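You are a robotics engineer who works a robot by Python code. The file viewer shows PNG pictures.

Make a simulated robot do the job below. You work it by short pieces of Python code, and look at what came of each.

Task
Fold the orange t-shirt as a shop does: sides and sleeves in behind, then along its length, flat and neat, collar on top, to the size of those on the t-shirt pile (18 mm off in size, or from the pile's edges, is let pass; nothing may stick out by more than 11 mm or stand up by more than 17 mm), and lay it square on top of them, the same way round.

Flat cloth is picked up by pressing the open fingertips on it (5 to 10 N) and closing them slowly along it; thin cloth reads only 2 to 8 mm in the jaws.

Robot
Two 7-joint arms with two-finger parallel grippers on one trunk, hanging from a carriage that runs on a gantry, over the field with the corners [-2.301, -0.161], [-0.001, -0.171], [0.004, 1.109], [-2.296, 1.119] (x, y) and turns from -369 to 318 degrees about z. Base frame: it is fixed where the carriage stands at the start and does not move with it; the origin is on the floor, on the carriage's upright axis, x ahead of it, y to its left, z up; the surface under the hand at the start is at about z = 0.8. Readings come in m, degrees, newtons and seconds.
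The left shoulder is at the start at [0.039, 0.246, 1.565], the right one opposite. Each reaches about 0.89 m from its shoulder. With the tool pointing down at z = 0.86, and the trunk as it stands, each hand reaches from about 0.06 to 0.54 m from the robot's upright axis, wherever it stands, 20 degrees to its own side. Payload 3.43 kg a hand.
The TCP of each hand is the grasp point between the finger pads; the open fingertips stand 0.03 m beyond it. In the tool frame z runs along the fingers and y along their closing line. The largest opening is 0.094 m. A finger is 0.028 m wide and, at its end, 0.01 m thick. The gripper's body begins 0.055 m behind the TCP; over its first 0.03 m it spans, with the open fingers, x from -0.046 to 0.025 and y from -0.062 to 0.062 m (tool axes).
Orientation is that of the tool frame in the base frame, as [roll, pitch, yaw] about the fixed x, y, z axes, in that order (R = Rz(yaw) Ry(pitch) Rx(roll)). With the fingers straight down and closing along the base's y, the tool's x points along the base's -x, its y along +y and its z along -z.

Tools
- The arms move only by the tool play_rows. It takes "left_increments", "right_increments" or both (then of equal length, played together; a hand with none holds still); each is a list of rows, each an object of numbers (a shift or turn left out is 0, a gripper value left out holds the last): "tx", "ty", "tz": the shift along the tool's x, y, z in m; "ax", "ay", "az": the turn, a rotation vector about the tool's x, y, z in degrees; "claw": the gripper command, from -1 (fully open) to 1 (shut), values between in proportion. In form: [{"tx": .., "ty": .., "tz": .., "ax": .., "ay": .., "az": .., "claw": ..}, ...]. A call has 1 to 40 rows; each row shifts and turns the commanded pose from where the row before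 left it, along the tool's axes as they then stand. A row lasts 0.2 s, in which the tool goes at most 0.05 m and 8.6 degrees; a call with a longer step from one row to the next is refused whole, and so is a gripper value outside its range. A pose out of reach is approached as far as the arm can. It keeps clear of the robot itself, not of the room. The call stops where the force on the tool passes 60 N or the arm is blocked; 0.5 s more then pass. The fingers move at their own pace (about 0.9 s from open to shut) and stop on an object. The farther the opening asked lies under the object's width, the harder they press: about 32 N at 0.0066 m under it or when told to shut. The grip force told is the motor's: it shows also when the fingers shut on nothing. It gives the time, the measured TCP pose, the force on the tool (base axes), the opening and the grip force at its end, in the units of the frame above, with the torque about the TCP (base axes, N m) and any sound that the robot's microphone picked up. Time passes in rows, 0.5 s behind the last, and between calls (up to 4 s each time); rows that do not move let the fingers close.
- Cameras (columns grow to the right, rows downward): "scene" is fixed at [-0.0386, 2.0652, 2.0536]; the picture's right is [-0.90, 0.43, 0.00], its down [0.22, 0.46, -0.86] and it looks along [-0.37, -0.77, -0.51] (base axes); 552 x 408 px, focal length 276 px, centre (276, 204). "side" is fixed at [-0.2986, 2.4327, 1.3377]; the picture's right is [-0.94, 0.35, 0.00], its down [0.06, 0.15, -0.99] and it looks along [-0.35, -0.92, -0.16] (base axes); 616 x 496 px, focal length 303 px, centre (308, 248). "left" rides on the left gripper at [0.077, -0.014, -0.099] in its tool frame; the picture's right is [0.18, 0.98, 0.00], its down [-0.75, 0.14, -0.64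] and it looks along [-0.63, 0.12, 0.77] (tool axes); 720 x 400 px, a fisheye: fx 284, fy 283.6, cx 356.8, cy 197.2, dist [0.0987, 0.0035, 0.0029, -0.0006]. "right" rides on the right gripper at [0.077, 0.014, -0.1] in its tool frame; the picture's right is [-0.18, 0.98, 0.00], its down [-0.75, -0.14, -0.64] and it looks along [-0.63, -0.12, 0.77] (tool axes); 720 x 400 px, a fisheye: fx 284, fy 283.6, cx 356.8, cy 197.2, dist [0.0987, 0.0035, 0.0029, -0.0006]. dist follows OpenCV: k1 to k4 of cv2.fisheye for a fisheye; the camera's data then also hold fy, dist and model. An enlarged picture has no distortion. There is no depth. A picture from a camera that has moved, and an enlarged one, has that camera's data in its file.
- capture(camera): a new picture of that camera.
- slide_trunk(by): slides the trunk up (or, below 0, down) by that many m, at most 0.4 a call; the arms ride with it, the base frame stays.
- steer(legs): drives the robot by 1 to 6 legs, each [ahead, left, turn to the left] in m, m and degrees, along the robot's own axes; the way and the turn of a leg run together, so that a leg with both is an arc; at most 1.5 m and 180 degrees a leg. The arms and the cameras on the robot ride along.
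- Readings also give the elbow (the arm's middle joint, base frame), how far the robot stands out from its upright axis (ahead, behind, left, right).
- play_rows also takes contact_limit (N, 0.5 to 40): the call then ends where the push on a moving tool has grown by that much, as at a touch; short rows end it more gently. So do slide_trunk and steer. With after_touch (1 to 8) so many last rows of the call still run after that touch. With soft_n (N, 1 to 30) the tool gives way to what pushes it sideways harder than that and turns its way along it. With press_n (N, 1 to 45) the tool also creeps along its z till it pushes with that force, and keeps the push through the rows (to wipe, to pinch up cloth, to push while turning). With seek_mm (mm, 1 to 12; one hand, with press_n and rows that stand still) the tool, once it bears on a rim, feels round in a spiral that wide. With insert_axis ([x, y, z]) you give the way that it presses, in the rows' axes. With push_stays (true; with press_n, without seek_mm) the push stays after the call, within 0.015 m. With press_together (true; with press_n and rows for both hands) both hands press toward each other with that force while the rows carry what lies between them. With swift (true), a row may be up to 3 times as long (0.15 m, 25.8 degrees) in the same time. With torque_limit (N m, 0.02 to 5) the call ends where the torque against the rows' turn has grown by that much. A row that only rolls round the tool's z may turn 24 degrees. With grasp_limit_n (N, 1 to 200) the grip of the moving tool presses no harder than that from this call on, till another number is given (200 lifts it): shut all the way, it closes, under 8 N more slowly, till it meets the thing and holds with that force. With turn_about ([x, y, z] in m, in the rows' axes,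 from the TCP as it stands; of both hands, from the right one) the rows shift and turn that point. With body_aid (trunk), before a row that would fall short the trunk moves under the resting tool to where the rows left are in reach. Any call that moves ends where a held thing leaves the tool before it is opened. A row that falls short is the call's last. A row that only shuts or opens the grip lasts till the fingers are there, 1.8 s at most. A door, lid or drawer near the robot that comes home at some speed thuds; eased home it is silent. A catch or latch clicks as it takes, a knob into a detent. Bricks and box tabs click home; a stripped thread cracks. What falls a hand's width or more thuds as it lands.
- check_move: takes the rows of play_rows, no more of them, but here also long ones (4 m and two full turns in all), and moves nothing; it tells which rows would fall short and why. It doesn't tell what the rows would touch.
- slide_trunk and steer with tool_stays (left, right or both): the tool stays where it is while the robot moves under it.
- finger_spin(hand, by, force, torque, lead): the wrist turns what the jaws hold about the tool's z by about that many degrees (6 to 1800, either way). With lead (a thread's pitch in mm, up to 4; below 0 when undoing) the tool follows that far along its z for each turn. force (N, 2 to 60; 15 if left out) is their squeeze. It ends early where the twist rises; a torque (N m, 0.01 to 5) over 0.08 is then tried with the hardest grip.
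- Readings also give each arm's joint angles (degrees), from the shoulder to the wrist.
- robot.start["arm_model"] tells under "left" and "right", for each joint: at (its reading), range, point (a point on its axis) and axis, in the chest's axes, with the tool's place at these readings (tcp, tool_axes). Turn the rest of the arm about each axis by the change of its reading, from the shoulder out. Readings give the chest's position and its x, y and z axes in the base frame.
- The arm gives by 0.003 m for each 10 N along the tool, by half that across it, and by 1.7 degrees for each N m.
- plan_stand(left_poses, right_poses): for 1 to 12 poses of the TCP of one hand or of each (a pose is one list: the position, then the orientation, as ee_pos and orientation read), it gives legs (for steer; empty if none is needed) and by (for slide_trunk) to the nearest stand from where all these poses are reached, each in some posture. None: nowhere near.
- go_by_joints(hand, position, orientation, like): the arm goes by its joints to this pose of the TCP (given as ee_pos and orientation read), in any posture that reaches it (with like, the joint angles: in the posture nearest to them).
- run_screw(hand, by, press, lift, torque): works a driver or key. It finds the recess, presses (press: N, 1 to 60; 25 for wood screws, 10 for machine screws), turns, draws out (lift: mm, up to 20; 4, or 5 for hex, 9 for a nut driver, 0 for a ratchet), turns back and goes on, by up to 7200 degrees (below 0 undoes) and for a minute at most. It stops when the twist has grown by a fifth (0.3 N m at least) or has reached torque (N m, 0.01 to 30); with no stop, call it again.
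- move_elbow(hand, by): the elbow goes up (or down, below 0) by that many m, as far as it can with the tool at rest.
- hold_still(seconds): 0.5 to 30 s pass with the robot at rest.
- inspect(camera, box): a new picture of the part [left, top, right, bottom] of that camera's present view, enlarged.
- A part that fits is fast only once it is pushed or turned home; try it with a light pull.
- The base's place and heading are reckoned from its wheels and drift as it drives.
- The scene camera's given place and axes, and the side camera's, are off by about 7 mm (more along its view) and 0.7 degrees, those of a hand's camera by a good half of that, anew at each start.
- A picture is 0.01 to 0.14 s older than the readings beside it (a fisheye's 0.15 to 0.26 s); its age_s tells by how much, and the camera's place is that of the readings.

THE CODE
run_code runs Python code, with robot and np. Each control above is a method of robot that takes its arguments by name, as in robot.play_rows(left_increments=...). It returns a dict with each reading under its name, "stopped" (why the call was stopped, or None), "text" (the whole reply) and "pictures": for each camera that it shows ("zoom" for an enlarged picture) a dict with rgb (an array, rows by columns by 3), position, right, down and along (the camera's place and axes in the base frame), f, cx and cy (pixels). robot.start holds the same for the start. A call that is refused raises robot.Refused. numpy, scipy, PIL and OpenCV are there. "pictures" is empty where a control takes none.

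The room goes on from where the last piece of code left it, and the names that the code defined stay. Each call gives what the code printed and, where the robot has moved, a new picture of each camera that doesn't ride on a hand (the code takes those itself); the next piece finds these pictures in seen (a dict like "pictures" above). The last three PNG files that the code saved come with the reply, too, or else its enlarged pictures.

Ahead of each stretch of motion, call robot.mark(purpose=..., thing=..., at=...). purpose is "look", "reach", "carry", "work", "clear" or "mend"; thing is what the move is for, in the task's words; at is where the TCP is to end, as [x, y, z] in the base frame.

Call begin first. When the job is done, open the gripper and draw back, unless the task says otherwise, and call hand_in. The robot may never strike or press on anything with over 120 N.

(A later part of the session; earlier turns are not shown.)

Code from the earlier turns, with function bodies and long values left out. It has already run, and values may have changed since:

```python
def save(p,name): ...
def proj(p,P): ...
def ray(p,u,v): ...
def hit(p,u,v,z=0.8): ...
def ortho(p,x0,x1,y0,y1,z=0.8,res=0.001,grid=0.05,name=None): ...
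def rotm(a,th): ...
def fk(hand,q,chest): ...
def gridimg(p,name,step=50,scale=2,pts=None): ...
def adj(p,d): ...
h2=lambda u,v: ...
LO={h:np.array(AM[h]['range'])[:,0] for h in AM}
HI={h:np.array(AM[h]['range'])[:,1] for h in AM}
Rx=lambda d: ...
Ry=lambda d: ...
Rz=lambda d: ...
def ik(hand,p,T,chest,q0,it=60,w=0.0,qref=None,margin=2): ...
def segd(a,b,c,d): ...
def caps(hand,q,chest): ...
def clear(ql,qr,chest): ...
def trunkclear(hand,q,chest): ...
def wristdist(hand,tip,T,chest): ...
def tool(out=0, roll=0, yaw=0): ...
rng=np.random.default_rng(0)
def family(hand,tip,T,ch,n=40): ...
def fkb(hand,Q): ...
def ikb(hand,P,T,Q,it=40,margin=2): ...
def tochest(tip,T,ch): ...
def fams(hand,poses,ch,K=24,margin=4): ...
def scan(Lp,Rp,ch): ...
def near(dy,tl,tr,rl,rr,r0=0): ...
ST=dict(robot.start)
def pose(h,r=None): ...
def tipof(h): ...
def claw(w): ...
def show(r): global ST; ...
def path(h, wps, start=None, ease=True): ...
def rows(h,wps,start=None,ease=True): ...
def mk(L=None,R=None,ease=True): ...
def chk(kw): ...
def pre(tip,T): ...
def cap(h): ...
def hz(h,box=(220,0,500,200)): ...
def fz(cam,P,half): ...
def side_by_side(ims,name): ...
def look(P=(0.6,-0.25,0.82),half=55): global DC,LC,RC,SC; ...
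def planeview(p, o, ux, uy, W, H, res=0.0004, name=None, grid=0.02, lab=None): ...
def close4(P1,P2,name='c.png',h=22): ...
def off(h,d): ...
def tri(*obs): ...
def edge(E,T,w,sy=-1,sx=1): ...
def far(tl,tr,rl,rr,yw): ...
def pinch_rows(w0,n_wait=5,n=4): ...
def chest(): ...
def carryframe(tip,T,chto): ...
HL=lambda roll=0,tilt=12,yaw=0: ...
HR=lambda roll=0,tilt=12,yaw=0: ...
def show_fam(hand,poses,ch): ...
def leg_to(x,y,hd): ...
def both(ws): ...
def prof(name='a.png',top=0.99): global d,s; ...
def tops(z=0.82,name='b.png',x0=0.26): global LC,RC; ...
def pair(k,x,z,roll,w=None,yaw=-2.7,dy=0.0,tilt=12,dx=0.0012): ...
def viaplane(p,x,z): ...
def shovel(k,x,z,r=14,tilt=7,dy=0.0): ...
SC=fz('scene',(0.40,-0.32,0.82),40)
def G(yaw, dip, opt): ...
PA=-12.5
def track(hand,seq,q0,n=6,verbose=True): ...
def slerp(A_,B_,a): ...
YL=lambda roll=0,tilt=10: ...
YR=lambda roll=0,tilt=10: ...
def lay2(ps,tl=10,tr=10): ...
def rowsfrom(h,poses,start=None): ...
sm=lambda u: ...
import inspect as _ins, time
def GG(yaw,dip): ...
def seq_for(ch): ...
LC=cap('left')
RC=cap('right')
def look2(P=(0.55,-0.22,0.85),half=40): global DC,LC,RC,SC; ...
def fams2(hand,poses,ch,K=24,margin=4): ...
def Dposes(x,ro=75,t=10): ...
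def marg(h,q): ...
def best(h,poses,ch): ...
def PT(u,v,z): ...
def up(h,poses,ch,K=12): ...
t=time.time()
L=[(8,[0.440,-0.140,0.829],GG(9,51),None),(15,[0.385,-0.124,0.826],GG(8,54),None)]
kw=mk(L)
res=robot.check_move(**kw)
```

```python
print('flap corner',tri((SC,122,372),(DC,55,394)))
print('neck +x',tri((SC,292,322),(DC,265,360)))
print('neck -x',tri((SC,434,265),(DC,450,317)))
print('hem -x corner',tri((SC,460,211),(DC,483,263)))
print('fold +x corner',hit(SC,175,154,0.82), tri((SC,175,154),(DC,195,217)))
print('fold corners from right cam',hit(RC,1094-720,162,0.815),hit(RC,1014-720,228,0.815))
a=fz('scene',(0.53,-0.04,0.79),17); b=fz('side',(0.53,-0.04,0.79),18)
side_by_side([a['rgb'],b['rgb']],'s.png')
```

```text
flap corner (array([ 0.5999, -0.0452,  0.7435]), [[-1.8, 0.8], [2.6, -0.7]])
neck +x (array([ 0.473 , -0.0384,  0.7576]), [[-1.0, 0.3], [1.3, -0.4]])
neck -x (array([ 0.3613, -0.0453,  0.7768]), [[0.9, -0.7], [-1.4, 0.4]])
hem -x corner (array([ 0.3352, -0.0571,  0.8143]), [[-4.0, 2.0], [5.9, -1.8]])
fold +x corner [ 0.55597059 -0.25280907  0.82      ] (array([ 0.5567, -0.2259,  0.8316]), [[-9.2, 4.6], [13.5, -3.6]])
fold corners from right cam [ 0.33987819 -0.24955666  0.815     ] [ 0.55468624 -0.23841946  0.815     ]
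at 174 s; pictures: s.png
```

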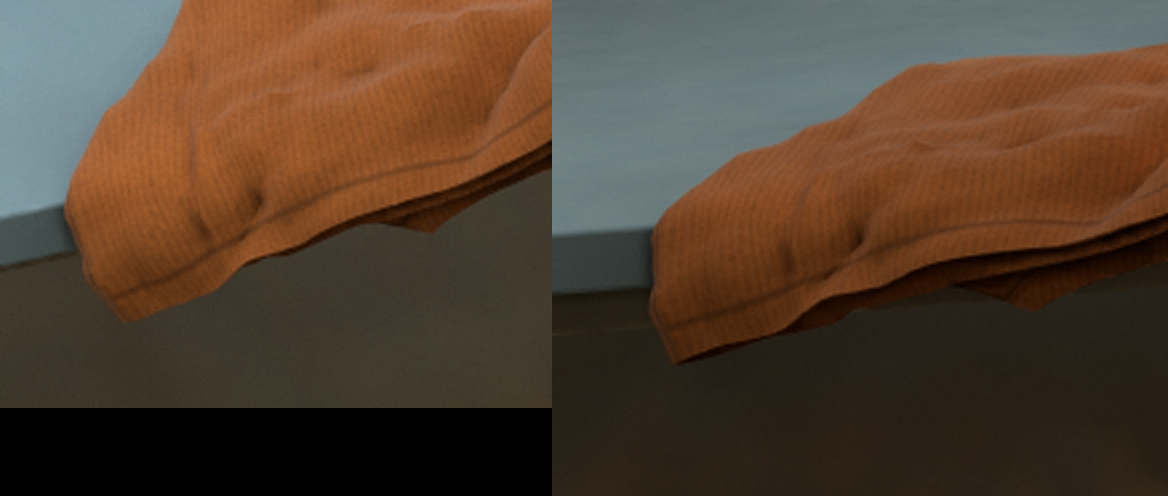

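```python
L=[(7,[0.378,-0.143,0.826],GG(0,54),None)]
kw=mk(L); res=robot.check_move(**kw); print(res['text'])
robot.mark(purpose='mend',thing='orange t-shirt',at=[0.36,-0.143,0.85])
if 'every row' in res['text']:
    r=robot.play_rows(**kw); show(r); look2((0.47,-0.13,0.82),30)
    print('fold corners',)
```

```text
every row is in reach
t 176.3 stopped: None
left tip [ 0.3783 -0.1428  0.8261] z [ 0.59 -0.   -0.81] y [ 0.81 -0.    0.59] F [-1.0, 0.4, -0.8] w 0.0092 g 27.0 q [85, -10, -136, 102, -80, -34, 154] el [0.393, -0.061, 1.263]
right tip [ 0.236  -0.3949  1.    ] z [ 0.09  0.14 -0.99] y [-0.82  0.57  0.01] F [0.4, 0.9, -3.7] w 0.0846 g 0.1 q [104, 53, -112, 124, -67, 4, 75] el [-0.03, -0.581, 1.359]
base [-0.0047, -0.0154, -30.3] [-0.0047, -0.0169, 1.3143]
["left joints allow a turn about the tool's z of: [330.0, -20.0]"]
fold corners
at 176 s; pictures: scene, side, s.png, h.png
```

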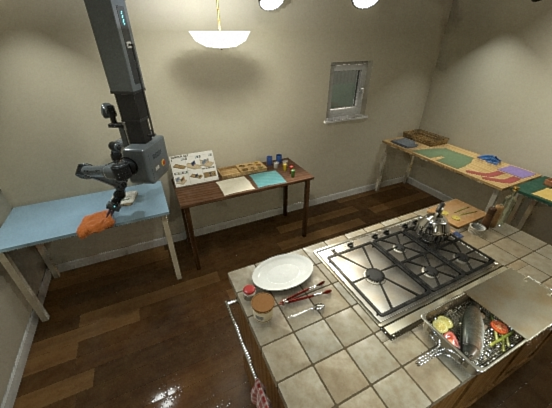

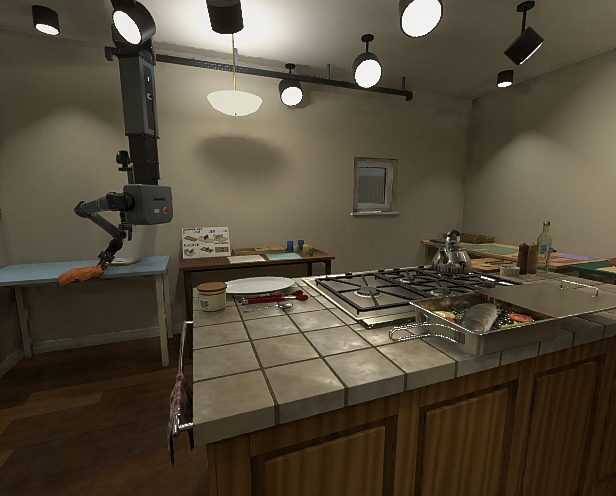

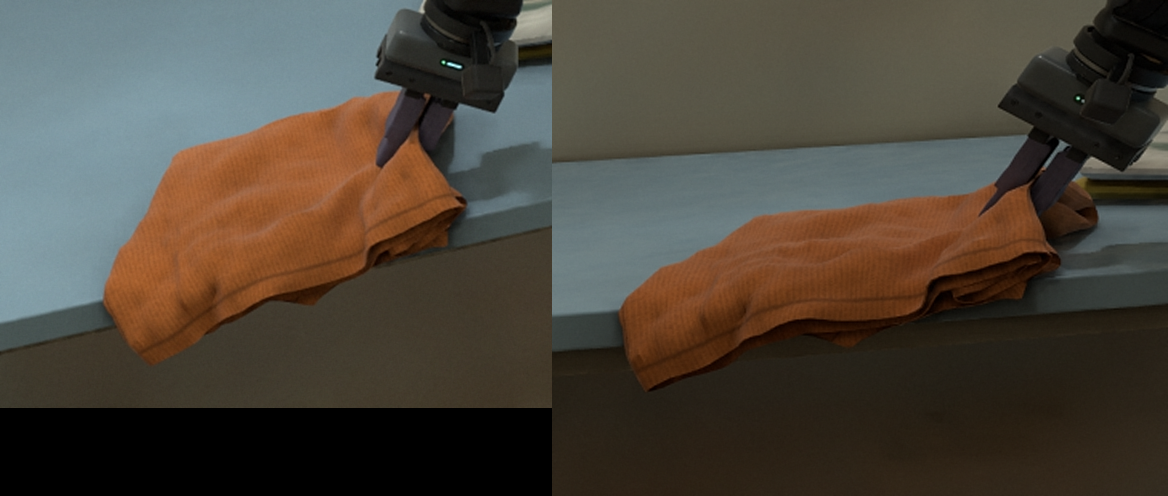

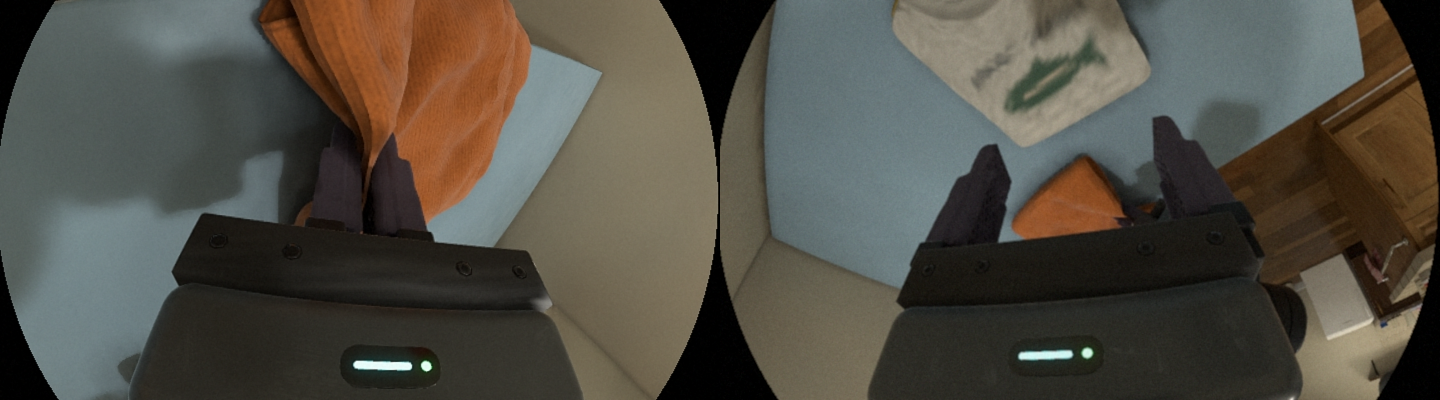

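```python
print('flap corner',tri((SC,153,364),(DC,96,391)))
print('neck +x',tri((SC,312,305),(DC,293,347)))
print('neck -x',tri((SC,447,248),(DC,469,299)))
print('hem -x corner',tri((SC,467,203),(DC,508,258)))
print('fold corners from right cam',hit(RC,1084-720,155,0.815),hit(RC,1013-720,228,0.815))
zr=hz('right',(270,130,430,250)); 
ortho(zr,0.28,0.66,-0.34,-0.05,z=0.815,res=0.0005,name='o.png')
ortho(SC,0.28,0.66,-0.34,0.04,z=0.815,res=0.0006,name='o2.png')
```

```text
flap corner (array([ 0.5782, -0.0488,  0.7422]), [[-0.9, 0.3], [1.2, -0.3]])
neck +x (array([ 0.4576, -0.0474,  0.7635]), [[-1.5, 0.6], [2.2, -0.6]])
neck -x (array([ 0.3484, -0.0475,  0.7889]), [[0.5, -0.5], [-0.9, 0.2]])
hem -x corner (array([ 0.3275, -0.0736,  0.8122]), [[0.3, -0.3], [-0.5, 0.1]])
fold corners from right cam [ 0.34017269 -0.26953667  0.815     ] [ 0.55583168 -0.23976605  0.815     ]
at 176 s; pictures: o.png, o2.png
```

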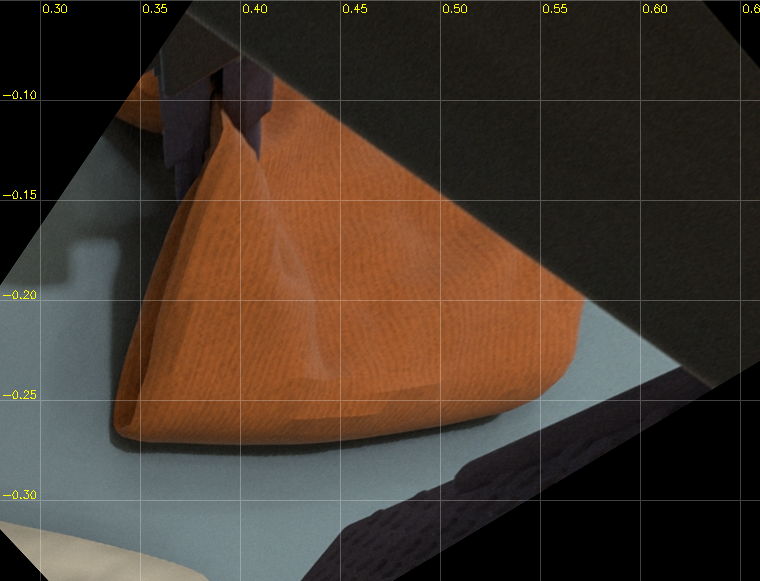

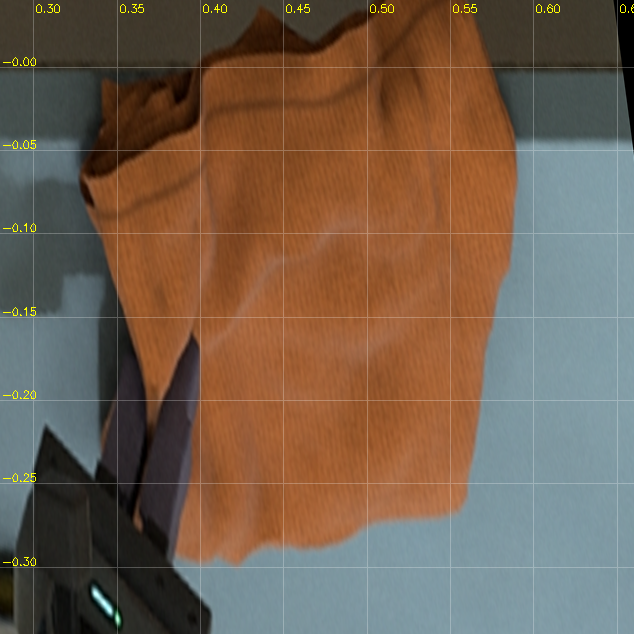

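```python
tp,T=tipof('left'),pose('left')[1]
L=[(1,tp,T,0.022),(3,tp,T,0.034),(8,tp-0.058*T[:,2]+[-0.006,0,-0.004],GG(0,56),0.036),(12,[0.375,-0.146,0.915],GG(3,70),0.055),(19,[0.478,-0.152,0.885],GG(8,88),0.07)]
kw=mk(L); chk(kw)
c=chest(); q_=ST['left_joint angles']
for l in L[2:]:
    w,q_=track('left',[(l[1],l[2],c)],q_); print(clear(q_,ST['right_joint angles'],c))
```

```text
left_increments 19 max step 0.0221 4.48
every row is in reach
   [ 0.34 -0.14  0.87] err 0.000 [  93  -16 -133  111  -81  -26  163] elbow [ 0.37 -0.08  1.31]
0.12093349764257508
   [ 0.38 -0.15  0.92] err 0.000 [ 103    3 -126  116  -69  -15  144] elbow [ 0.44 -0.    1.37]
0.16261450575591344
   [ 0.48 -0.15  0.88] err 0.000 [  97   19 -125   94  -57    2  112] elbow [0.48 0.09 1.34]
0.24560865542260427
at 176 s; pictures: scene, side
```

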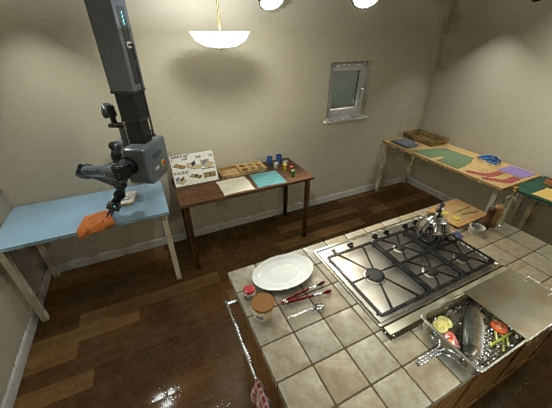

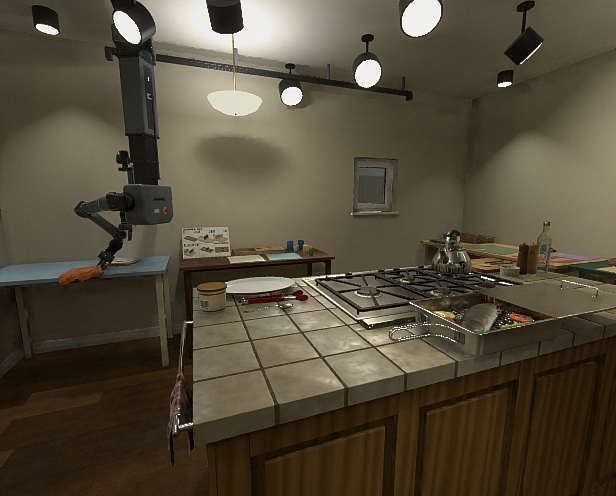

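```python
robot.mark(purpose='mend',thing='orange t-shirt',at=[0.477,-0.152,0.915])
r=robot.play_rows(**kw); show(r); look2((0.45,-0.13,0.82),28)
```

```text
t 181.3 stopped: None
left tip [ 0.4785 -0.1516  0.8858] z [ 0.03 -0.   -1.  ] y [0.99 0.14 0.03] F [0.2, 1.1, -0.7] w 0.0706 g 0.0 q [96, 20, -123, 94, -59, 1, 111] el [0.483, 0.093, 1.33]
right tip [ 0.236  -0.3953  1.0002] z [ 0.09  0.14 -0.99] y [-0.82  0.57  0.01] F [2.9, 1.4, 0.2] w 0.0846 g 0.0 q [105, 53, -112, 124, -67, 4, 75] el [-0.031, -0.581, 1.359]
base [-0.0047, -0.0154, -30.3] [-0.0048, -0.0169, 1.3135]
["left joints allow a turn about the tool's z of: [290.0, -70.0]"]
at 181 s; pictures: scene, side, s.png, h.png
```

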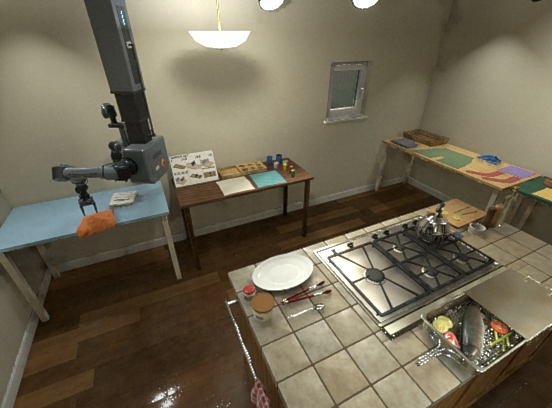

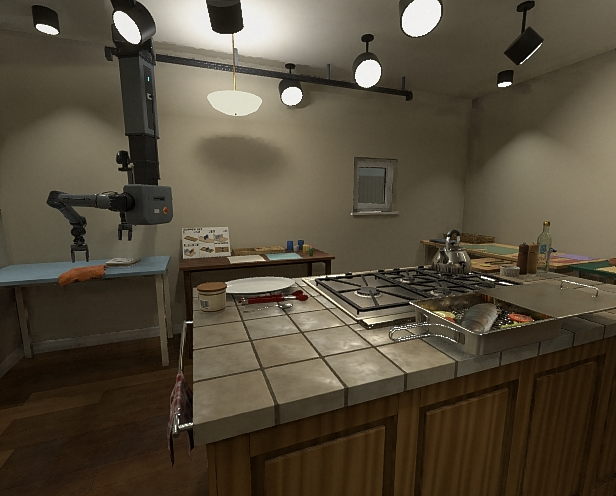

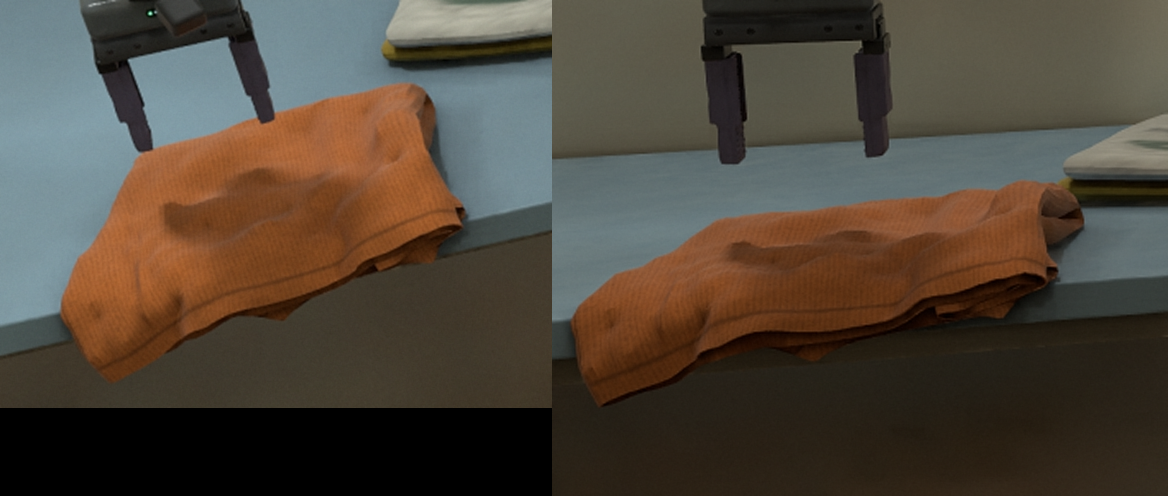

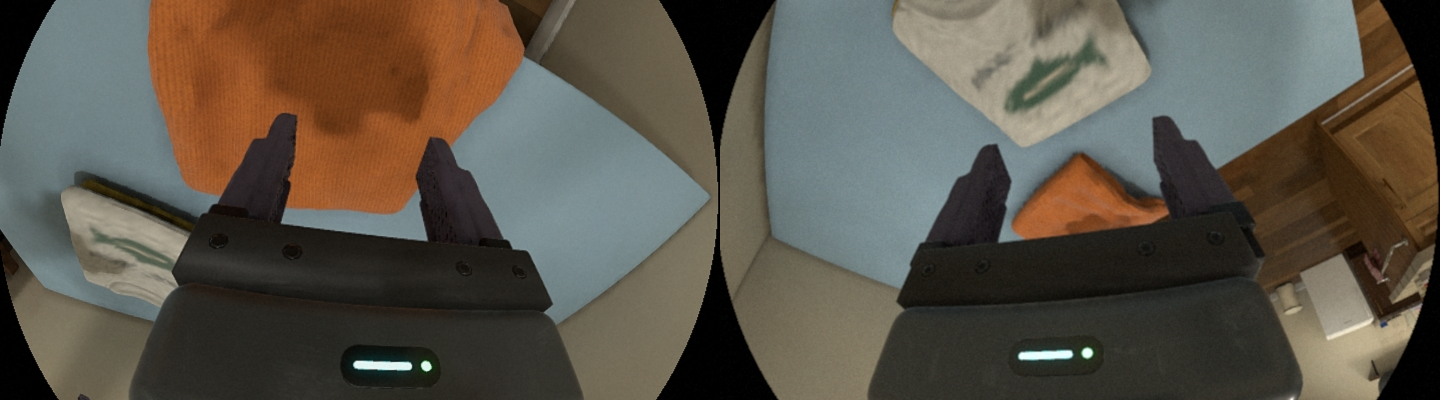

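```python
print('flap corner',tri((SC,112,383),(DC,51,405)))
print('neck +x',tri((SC,285,320),(DC,262,362)))
print('neck -x',tri((SC,432,264),(DC,449,318)))
print('hem -x corner',tri((SC,461,208),(DC,492,265)))
print('sh -x corner',tri((SC,466,219),(DC,505,279)))
ortho(LC,0.28,0.66,-0.34,-0.04,z=0.82,res=0.0005,name='o.png')
zr=hz('right',(270,130,460,250)); 
ortho(zr,0.28,0.66,-0.34,-0.04,z=0.82,res=0.0005,name='o2.png')
a=fz('scene',(0.38,-0.06,0.80),12); b=fz('side',(0.38,-0.06,0.80),13)
side_by_side([a['rgb'],b['rgb']],'s.png')
```

```text
flap corner (array([ 0.5782, -0.0448,  0.7434]), [[0.7, -0.6], [-1.2, 0.3]])
neck +x (array([ 0.4579, -0.0476,  0.7611]), [[-1.1, 0.3], [1.4, -0.4]])
neck -x (array([ 0.3488, -0.0468,  0.7817]), [[0.5, -0.5], [-0.9, 0.2]])
hem -x corner (array([ 0.3221, -0.0661,  0.8136]), [[-2.7, 1.3], [3.9, -1.2]])
sh -x corner (array([ 0.3195, -0.0704,  0.8012]), [[0.7, -0.6], [-1.2, 0.3]])
at 181 s; pictures: o.png, o2.png, s.png
```

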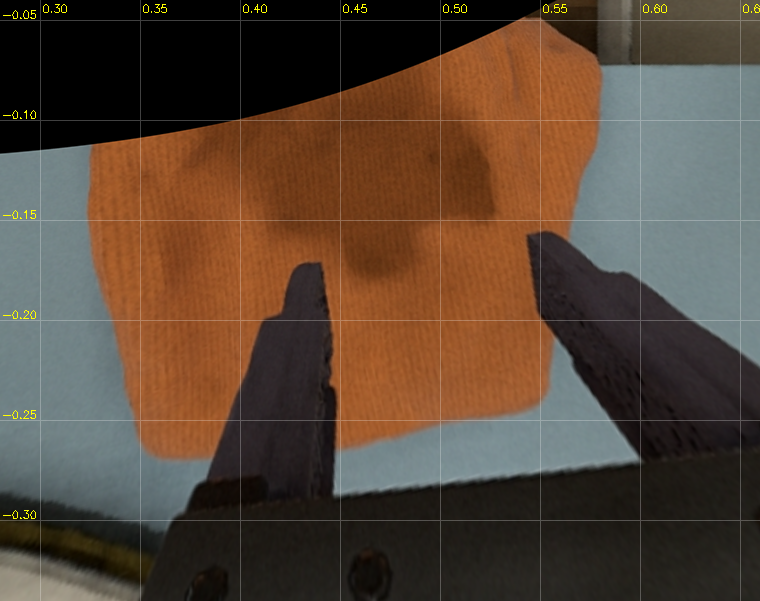

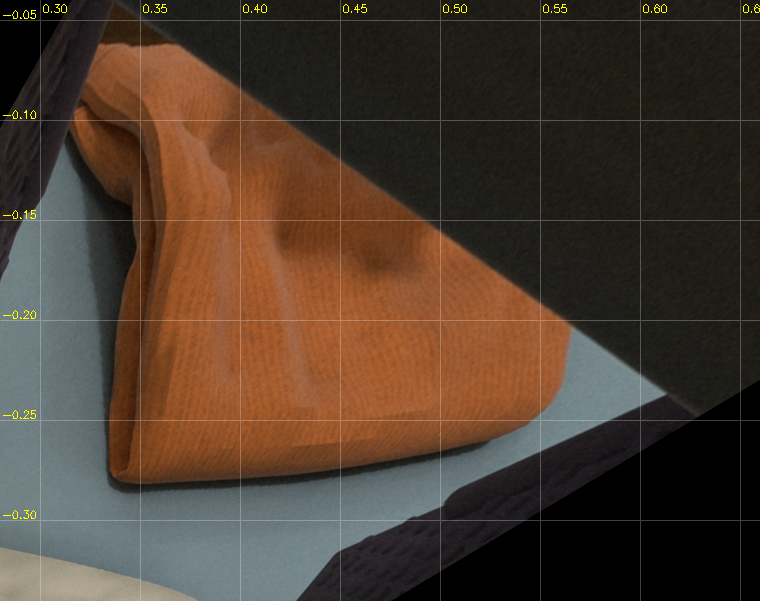

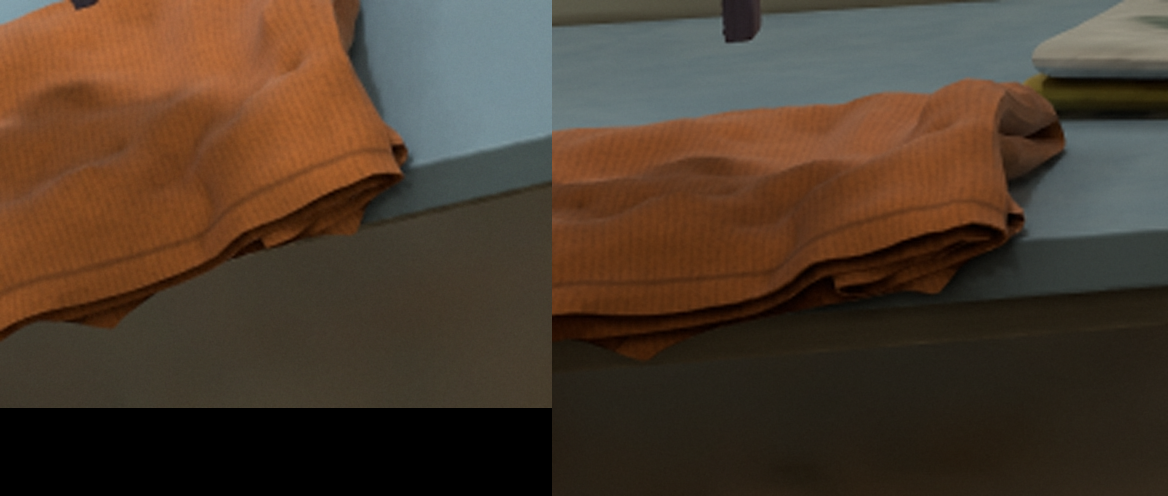

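```python
robot.mark(purpose='mend',thing='orange t-shirt',at=[0.512,-0.146,0.836])
L=[(4,[0.508,-0.128,0.850],GG(9,93),0.075),(9,[0.512,-0.124,0.811],GG(9,93.4),0.075)]
r=robot.play_rows(**mk(L)); show(r)
tp=tipof('left')
L=[(3,tp,GG(9,93.4),None),(11,tp+[-0.008,-0.023,0],GG(-2,93.4),None)]
r=robot.play_rows(**mk(L),press_n=6); show(r)
look2((0.45,-0.13,0.82),28)
```

```text
t 183.7 stopped: None
left tip [ 0.5117 -0.1235  0.8102] z [-0.05 -0.   -1.  ] y [ 0.99  0.16 -0.05] F [-1.0, 0.2, 0.2] w 0.0745 g 0.0 q [88, 22, -128, 81, -52, 6, 101] el [0.484, 0.1, 1.281]
right tip [ 0.2359 -0.3953  1.0001] z [ 0.09  0.14 -0.99] y [-0.82  0.57  0.01] F [2.5, 1.7, 0.3] w 0.0846 g 0.1 q [105, 53, -112, 124, -67, 4, 75] el [-0.03, -0.581, 1.359]
base [-0.0047, -0.0154, -30.3] [-0.0048, -0.0169, 1.3137]
["left joints allow a turn about the tool's z of: [280.0, -80.0]"]
t 186.4 stopped: None
left tip [ 0.5055 -0.146   0.8063] z [-0.06 -0.   -1.  ] y [ 1.   -0.03 -0.06] F [0.6, 3.3, 5.1] w 0.0745 g 0.0 q [87, 18, -128, 78, -50, 8, 92] el [0.478, 0.078, 1.279]
right tip [ 0.2364 -0.395   1.0001] z [ 0.09  0.14 -0.99] y [-0.82  0.57  0.01] F [0.8, 0.2, -0.1] w 0.0846 g 0.1 q [105, 53, -112, 124, -67, 4, 75] el [-0.03, -0.581, 1.359]
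base [-0.0047, -0.0154, -30.3] [-0.0044, -0.0167, 1.3137]
["left joints allow a turn about the tool's z of: [270.0, -100.0]"]
at 187 s; pictures: scene, side, s.png, h.png
```

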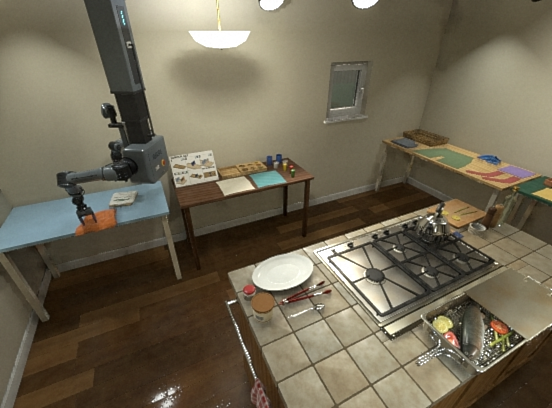

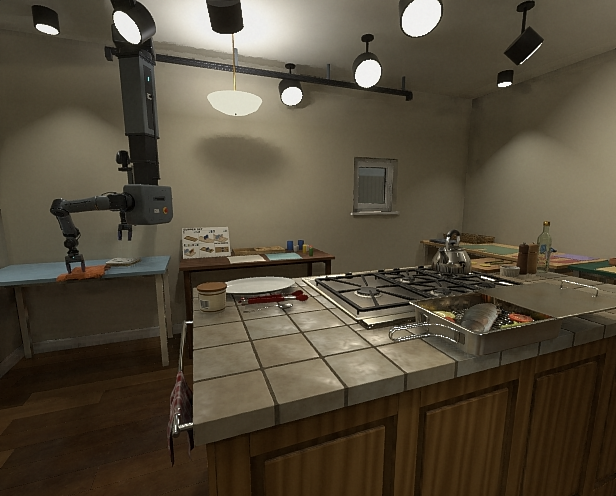

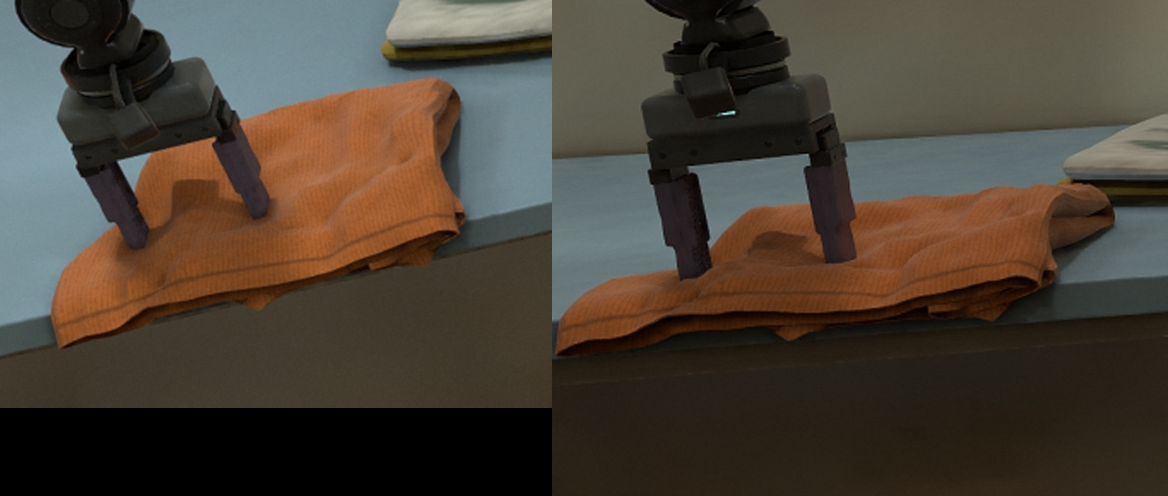

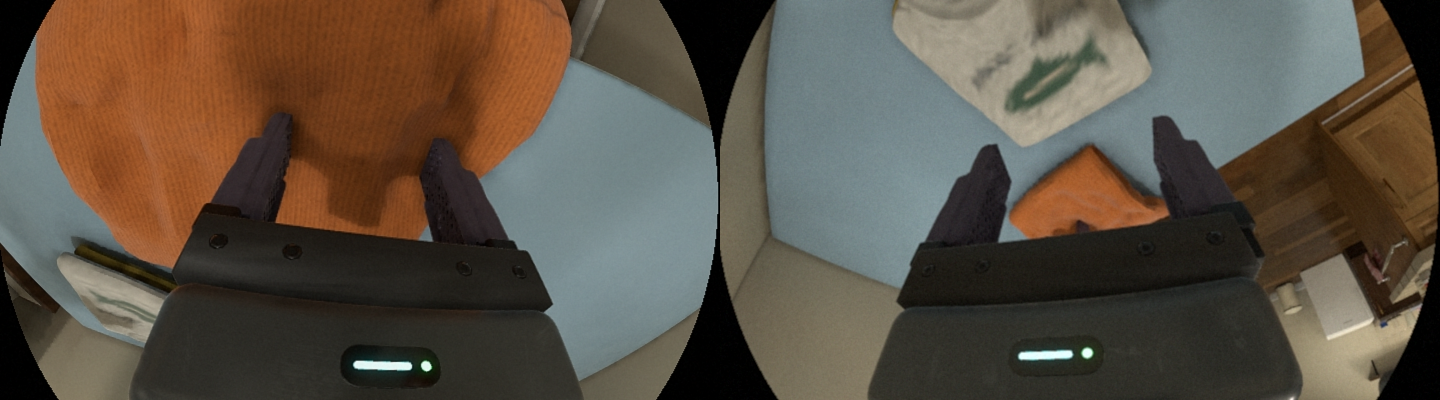

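```python
print('flap corner',tri((SC,60,348),(DC,5,356)))
print('neck +x',tri((SC,260,311),(DC,238,342)))
print('neck -x',tri((SC,427,266),(DC,443,320)))
print('hem -x corner',tri((SC,457,216),(DC,486,272)))
print('hem flap -x seam',tri((SC,372,269),(DC,381,318)))
zr=hz('right',(270,130,460,250)); 
ortho(zr,0.28,0.66,-0.34,-0.04,z=0.82,res=0.0005,name='o2.png')
a=fz('scene',(0.54,-0.05,0.80),13); b=fz('side',(0.54,-0.05,0.80),14)
side_by_side([a['rgb'],b['rgb']],'s.png')
```

```text
flap corner (array([ 0.6033, -0.0573,  0.7765]), [[-0.0, -0.2], [-0.1, 0.0]])
neck +x (array([ 0.4694, -0.0431,  0.7771]), [[-0.2, -0.1], [0.2, -0.1]])
neck -x (array([ 0.3527, -0.0477,  0.7804]), [[0.5, -0.5], [-0.9, 0.2]])
hem -x corner (array([ 0.3256, -0.0623,  0.8096]), [[-2.2, 1.0], [3.1, -0.9]])
hem flap -x seam (array([ 0.391 , -0.0576,  0.7829]), [[0.2, -0.4], [-0.5, 0.1]])
at 189 s; pictures: o2.png, s.png
```

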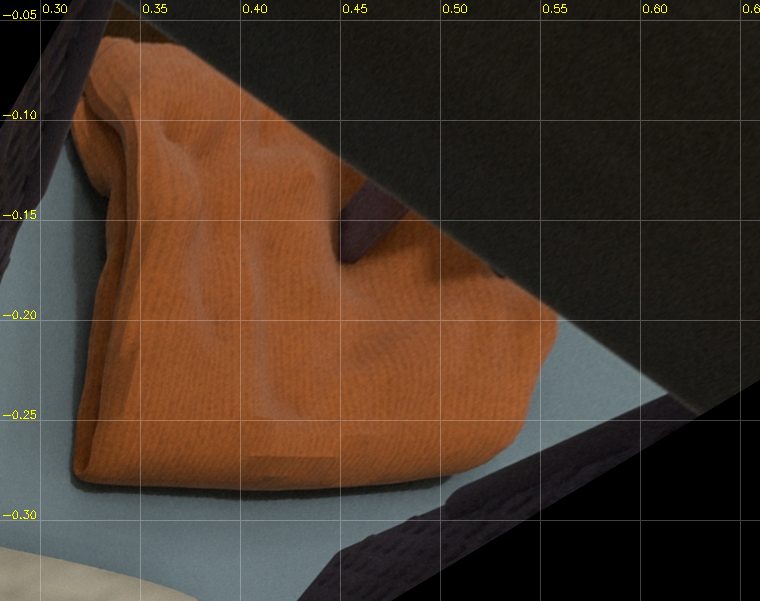

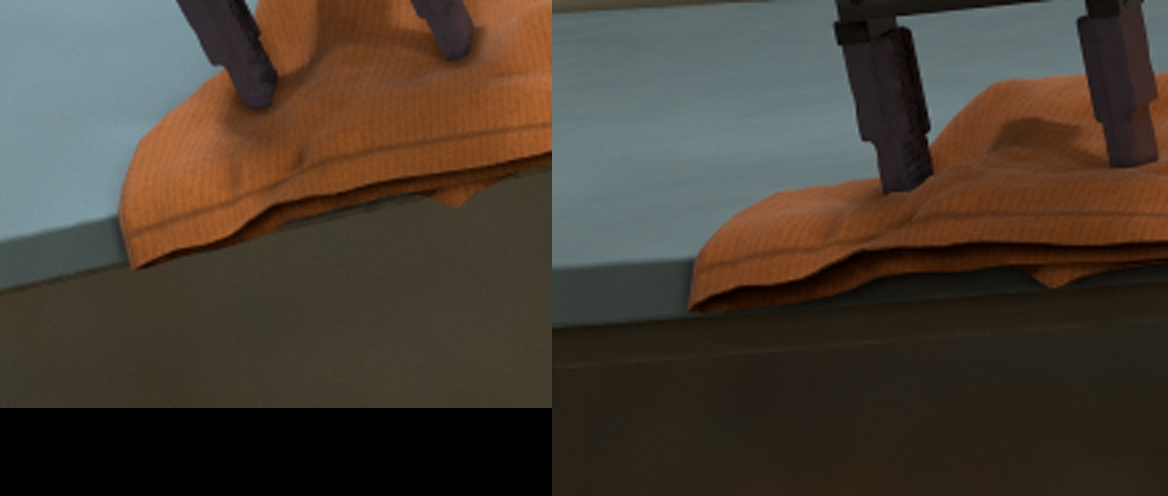

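```python
def DT(phi,ro=76,t=0): return YL(ro,t)@Rz(180-phi)
DP=[([0.585,-0.03,0.785],DT(12)),([0.585,-0.069,0.785],DT(12)),([0.545,-0.069,0.85],DT(90)),([0.445,-0.069,0.835],DT(180)),([0.475,-0.075,0.81],YL(70,4)),([0.475,-0.08,0.93],YL(42,4)),([0.475,-0.07,1.07],YL(10,4))]
RP=[([0.347,-0.02,0.79],YR(70,16)),([0.347,-0.075,0.81],YR(70,16)),([0.347,-0.08,0.93],YR(42,16)),([0.347,-0.07,1.07],YR(10,16))]
res=[]
for yb in (0.36,0.40,0.44,0.48):
  for hd in (-48,-54,-60):
    for zt in (1.24,1.314):
        ch=[-0.004,yb,zt,hd]
        ml=np.array([max([marg('left',q) for q in f],default=-1) for f in fams2('left',DP,ch,K=24)])
        mr,_=up('right',RP,ch,K=20)
        res.append((min(ml.min(),mr.min()),yb,hd,zt,ml.round(),mr.round(),round(wristdist('left',np.array(DP[1][0]),DP[1][1],ch),3),round(wristdist('left',np.array(DP[-1][0]),DP[-1][1],ch),3)))
for r_ in sorted(res,key=lambda r:-r[0])[:12]: print(r_[1:])
```

```text
(0.44, -60, 1.24, array([42., 46., 60., 61., 64., 47., 18.]), array([16., 21., 17., 21.]), np.float64(0.66), np.float64(0.62))
(0.4, -54, 1.24, array([45., 42., 57., 59., 61., 47., 15.]), array([19., 24., 16., 18.]), np.float64(0.656), np.float64(0.61))
(0.36, -54, 1.24, array([40., 49., 53., 53., 60., 47., 17.]), array([15., 19., 14., 16.]), np.float64(0.635), np.float64(0.575))
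(0.4, -48, 1.24, array([40., 36., 57., 55., 54., 32., 18.]), array([15., 20., 16., 13.]), np.float64(0.677), np.float64(0.636))
(0.36, -48, 1.24, array([47., 44., 54., 58., 60., 44., 21.]), array([11., 15., 14., 16.]), np.float64(0.654), np.float64(0.601))
(0.36, -54, 1.314, array([43., 34., 54., 60., 60., 49., 17.]), array([10., 17., 12., 24.]), np.float64(0.684), np.float64(0.573))
(0.36, -60, 1.24, array([48., 46., 58., 49., 55., 43., 18.]), array([11., 16., 10., 22.]), np.float64(0.617), np.float64(0.549))
(0.4, -60, 1.24, array([33., 48., 56., 55., 62., 37.,  9.]), array([14., 19., 12., 18.]), np.float64(0.637), np.float64(0.584))
(0.44, -54, 1.24, array([41., 36., 59., 57., 55., 47.,  9.]), array([23., 27., 17., 13.]), np.float64(0.68), np.float64(0.646))
(0.48, -60, 1.24, array([45., 32., 56., 55., 58., 47.,  8.]), array([18., 22., 21., 23.]), np.float64(0.684), np.float64(0.656))
(0.44, -48, 1.24, array([37.,  8., 49., 49., 46., 40.,  9.]), array([21., 27., 18., 18.]), np.float64(0.7), np.float64(0.672))
(0.4, -60, 1.314, array([42., 32., 57., 61., 62., 49., 14.]), array([ 6., 12., 16., 20.]), np.float64(0.686), np.float64(0.583))
at 189 s; pictures: none, as the robot has not moved
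```

```python
S=[-0.004,0.41,1.24,-57]
tp,T=tipof('left'),pose('left')[1]
L=[(3,tp+[0,0,0.04],T,None),(18,[0.575,-0.075,1.0],GG(-112,90),0.06)]
kw=mk(L); chk(kw)
c=chest(); w,q=track('left',[(l[1],l[2],c) for l in L],ST['left_joint angles'])
p,T2,_,_=fk('left',q,S); print('after steer',p+0.03*T2[:,2],T2[:,0])
w,q=track('left',[([0.58,0.06,0.87],YL(35,0)@Rz(110),S),(DP[0][0],DP[0][1],S)]+[(p,T,S) for p,T in DP[1:]],q,n=10)
p,T2,_,_=fk('right',np.array(ST['right_joint angles']),S); print('right after steer',p+0.03*T2[:,2],T2[:,0])
w,qr=track('right',[([0.2,0.03,0.9],YR(35,16),S),([0.29,0.02,0.82],YR(68,20),S)]+[(p,T,S) for p,T in RP],ST['right_joint angles'],n=10)
```

```text
left_increments 18 max step 0.0166 11.02
every row is in reach
   [ 0.51 -0.15  0.85] err 0.000 [  89   21 -122   82  -58    7   91] elbow [0.48 0.1  1.29]
   [ 0.57 -0.08  1.  ] err 0.000 [ 117   30 -136   95  -57   20  -20] elbow [0.47 0.16 1.43]
after steer [0.48739245 0.09764526 0.92632213] [ 6.60123991e-01 -7.51158272e-01  8.59561362e-05]
   [0.58 0.06 0.87] err 0.000 [ 101   55 -131   95  -23    0 -103] elbow [0.56 0.47 1.26]
   [ 0.58 -0.03  0.78] err 0.000 [  62   38 -126   56   43    5 -163] elbow [0.51 0.41 1.09]
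   [ 0.58 -0.07  0.78] err 0.000 [  61   31 -125   46   41    6 -159] elbow [0.49 0.38 1.08]
   [ 0.55 -0.07  0.85] err 0.000 [  59   45 -101   74   23    2 -103] elbow [0.53 0.44 1.1 ]
   [ 0.44 -0.07  0.84] err 0.000 [ 39  42 -77  86  16  -6 -33] elbow [0.49 0.47 1.03]
   [ 0.48 -0.08  0.81] err 0.000 [ 43  41 -77  78   5   0 -29] elbow [0.5  0.46 1.05]
   [ 0.48 -0.08  0.93] err 0.000 [ 69  41 -73  86 -48 -15  -4] elbow [0.53 0.4  1.15]
   [ 0.48 -0.07  1.07] err 0.000 [ 109   13 -108   51  -80   26    6] elbow [0.44 0.27 1.34]
right after steer [ 0.0409445  -0.03635138  0.92664985] [-0.86886328 -0.4645907  -0.1709745 ]
   [0.2  0.03 0.9 ] err 0.000 [ 104   -2 -122  121  -80  -33  154] elbow [ 0.03 -0.01  1.31]
   [0.29 0.02 0.82] err 0.000 [  48   -1  -92   81  -80 -111   97] elbow [-0.02  0.05  1.01]
   [ 0.35 -0.02  0.79] err 0.000 [  60  -12 -111   61  -53  -90   86] elbow [0.04 0.06 1.07]
   [ 0.35 -0.08  0.81] err 0.000 [  65   -7 -112   65  -47  -85   80] elbow [0.03 0.03 1.09]
   [ 0.35 -0.08  0.93] err 0.000 [ 48   0 -49  83 -73 -92  55] elbow [-0.02  0.03  1.03]
   [ 0.35 -0.07  1.07] err 0.033 [  44  -20  -18   87   -3 -112  -29] elbow [0.05 0.11 1.03]
at 189 s; pictures: scene, side
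```

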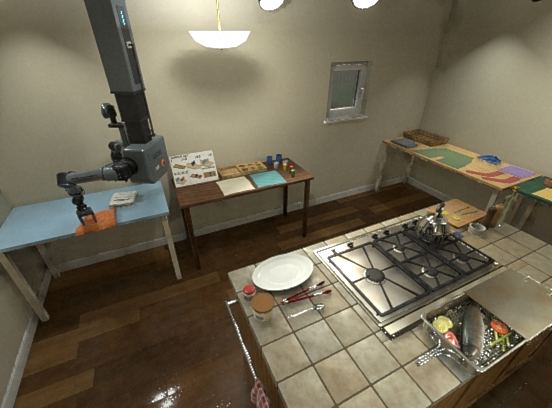

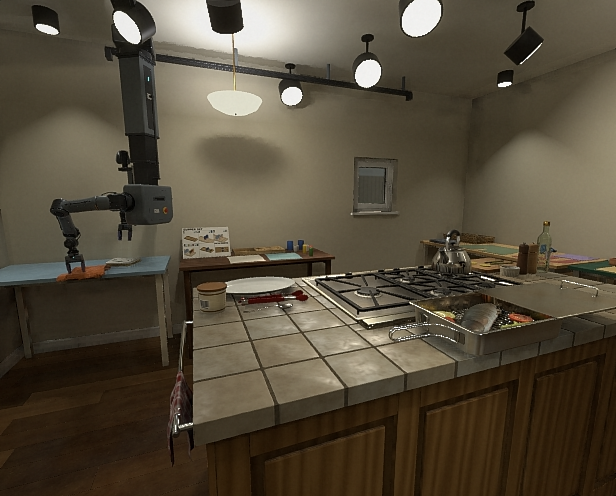

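```python
L=[(3,tp+[0,0,0.04],T,None),(22,[0.575,-0.075,1.0],GG(-107,90),0.06)]
kw=mk(L); print(max(np.linalg.norm([r['ax'],r['ay'],r['az']]) for r in kw['left_increments']))
robot.mark(purpose='mend',thing='orange t-shirt',at=[0.585,0.0,0.795])
r=robot.play_rows(**kw); show(r)
look2((0.45,-0.13,0.82),28)
LC0,RC0,SC0,DC0=LC,RC,SC,DC
```

```text
8.307999816915707
t 193.9 stopped: None
left tip [ 0.5737 -0.0757  0.9972] z [ 0.    0.01 -1.  ] y [-0.29 -0.96 -0.01] F [-0.2, 0.7, 0.7] w 0.0596 g 0.1 q [111, 33, -126, 94, -65, 16, -19] el [0.482, 0.175, 1.401]
right tip [ 0.236  -0.3953  1.0001] z [ 0.09  0.14 -0.99] y [-0.82  0.57  0.01] F [2.2, 1.6, -0.2] w 0.0846 g 0.1 q [105, 53, -112, 124, -67, 4, 75] el [-0.031, -0.581, 1.359]
base [-0.0047, -0.0154, -30.3] [-0.0048, -0.017, 1.3129]
["left joints allow a turn about the tool's z of: [160.0, -190.0]"]
at 194 s; pictures: scene, side, s.png, h.png
```

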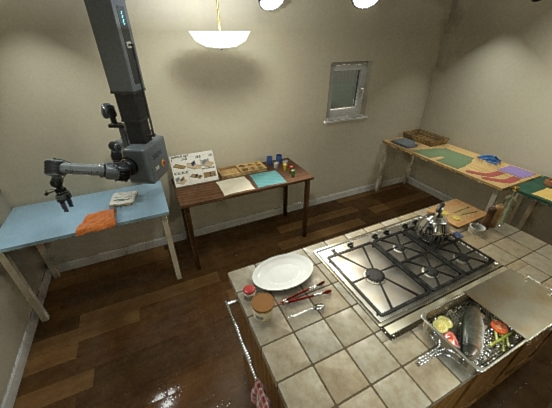

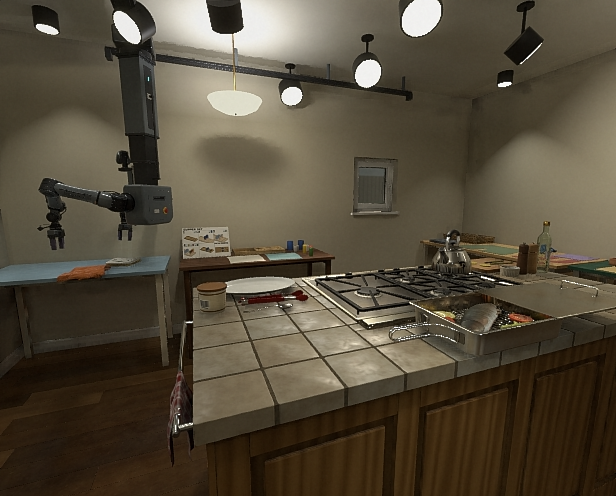

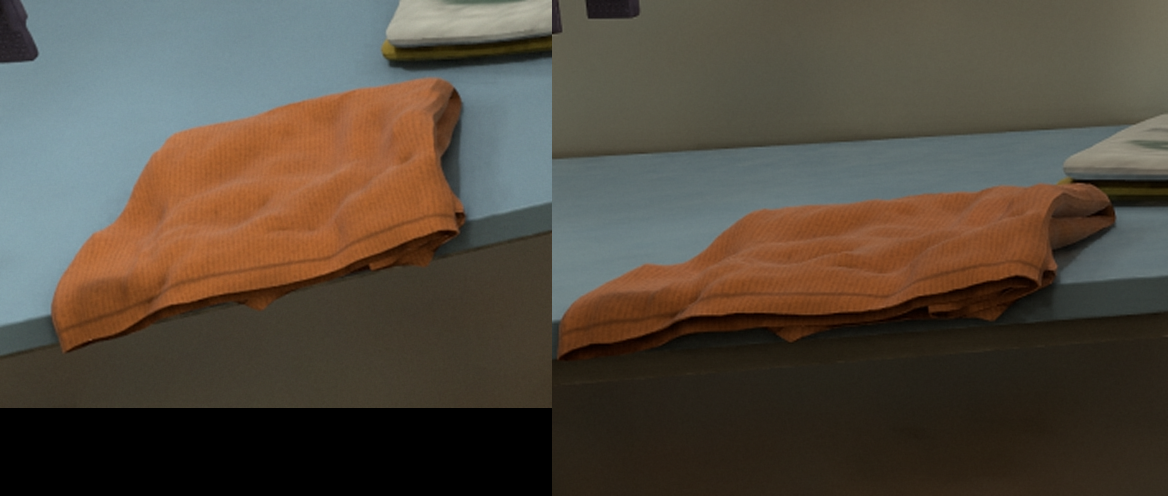

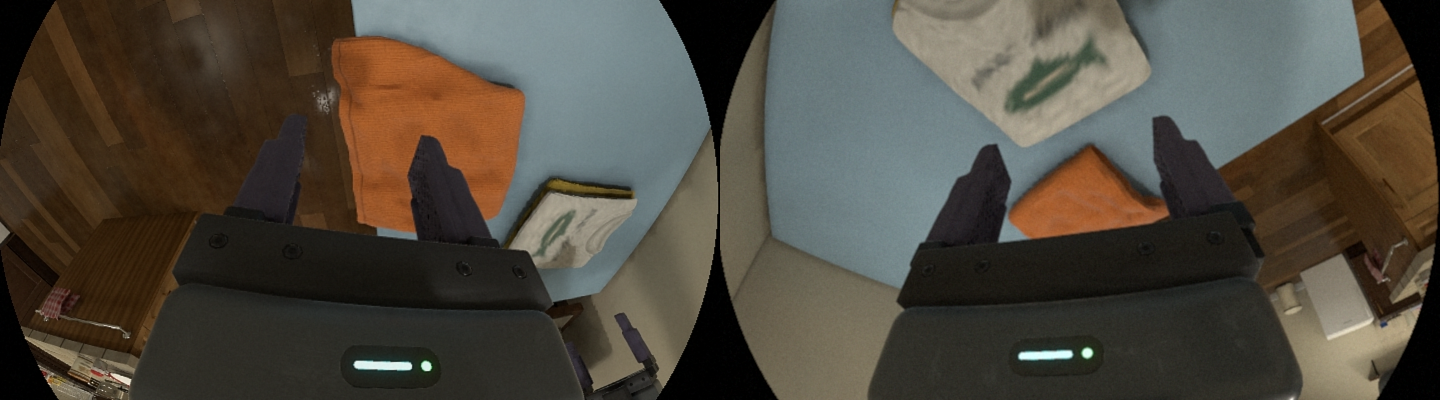

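```python
zl=hz('left',(315,20,545,250)); ZL0=zl
ortho(zl,0.27,0.67,-0.33,0.0,z=0.80,res=0.0005,name='o.png')
save(zl,'z.png')
print(zl['position'])
```

```text
[ 0.6518 -0.0859  1.127 ]
at 194 s; pictures: o.png, z.png
```

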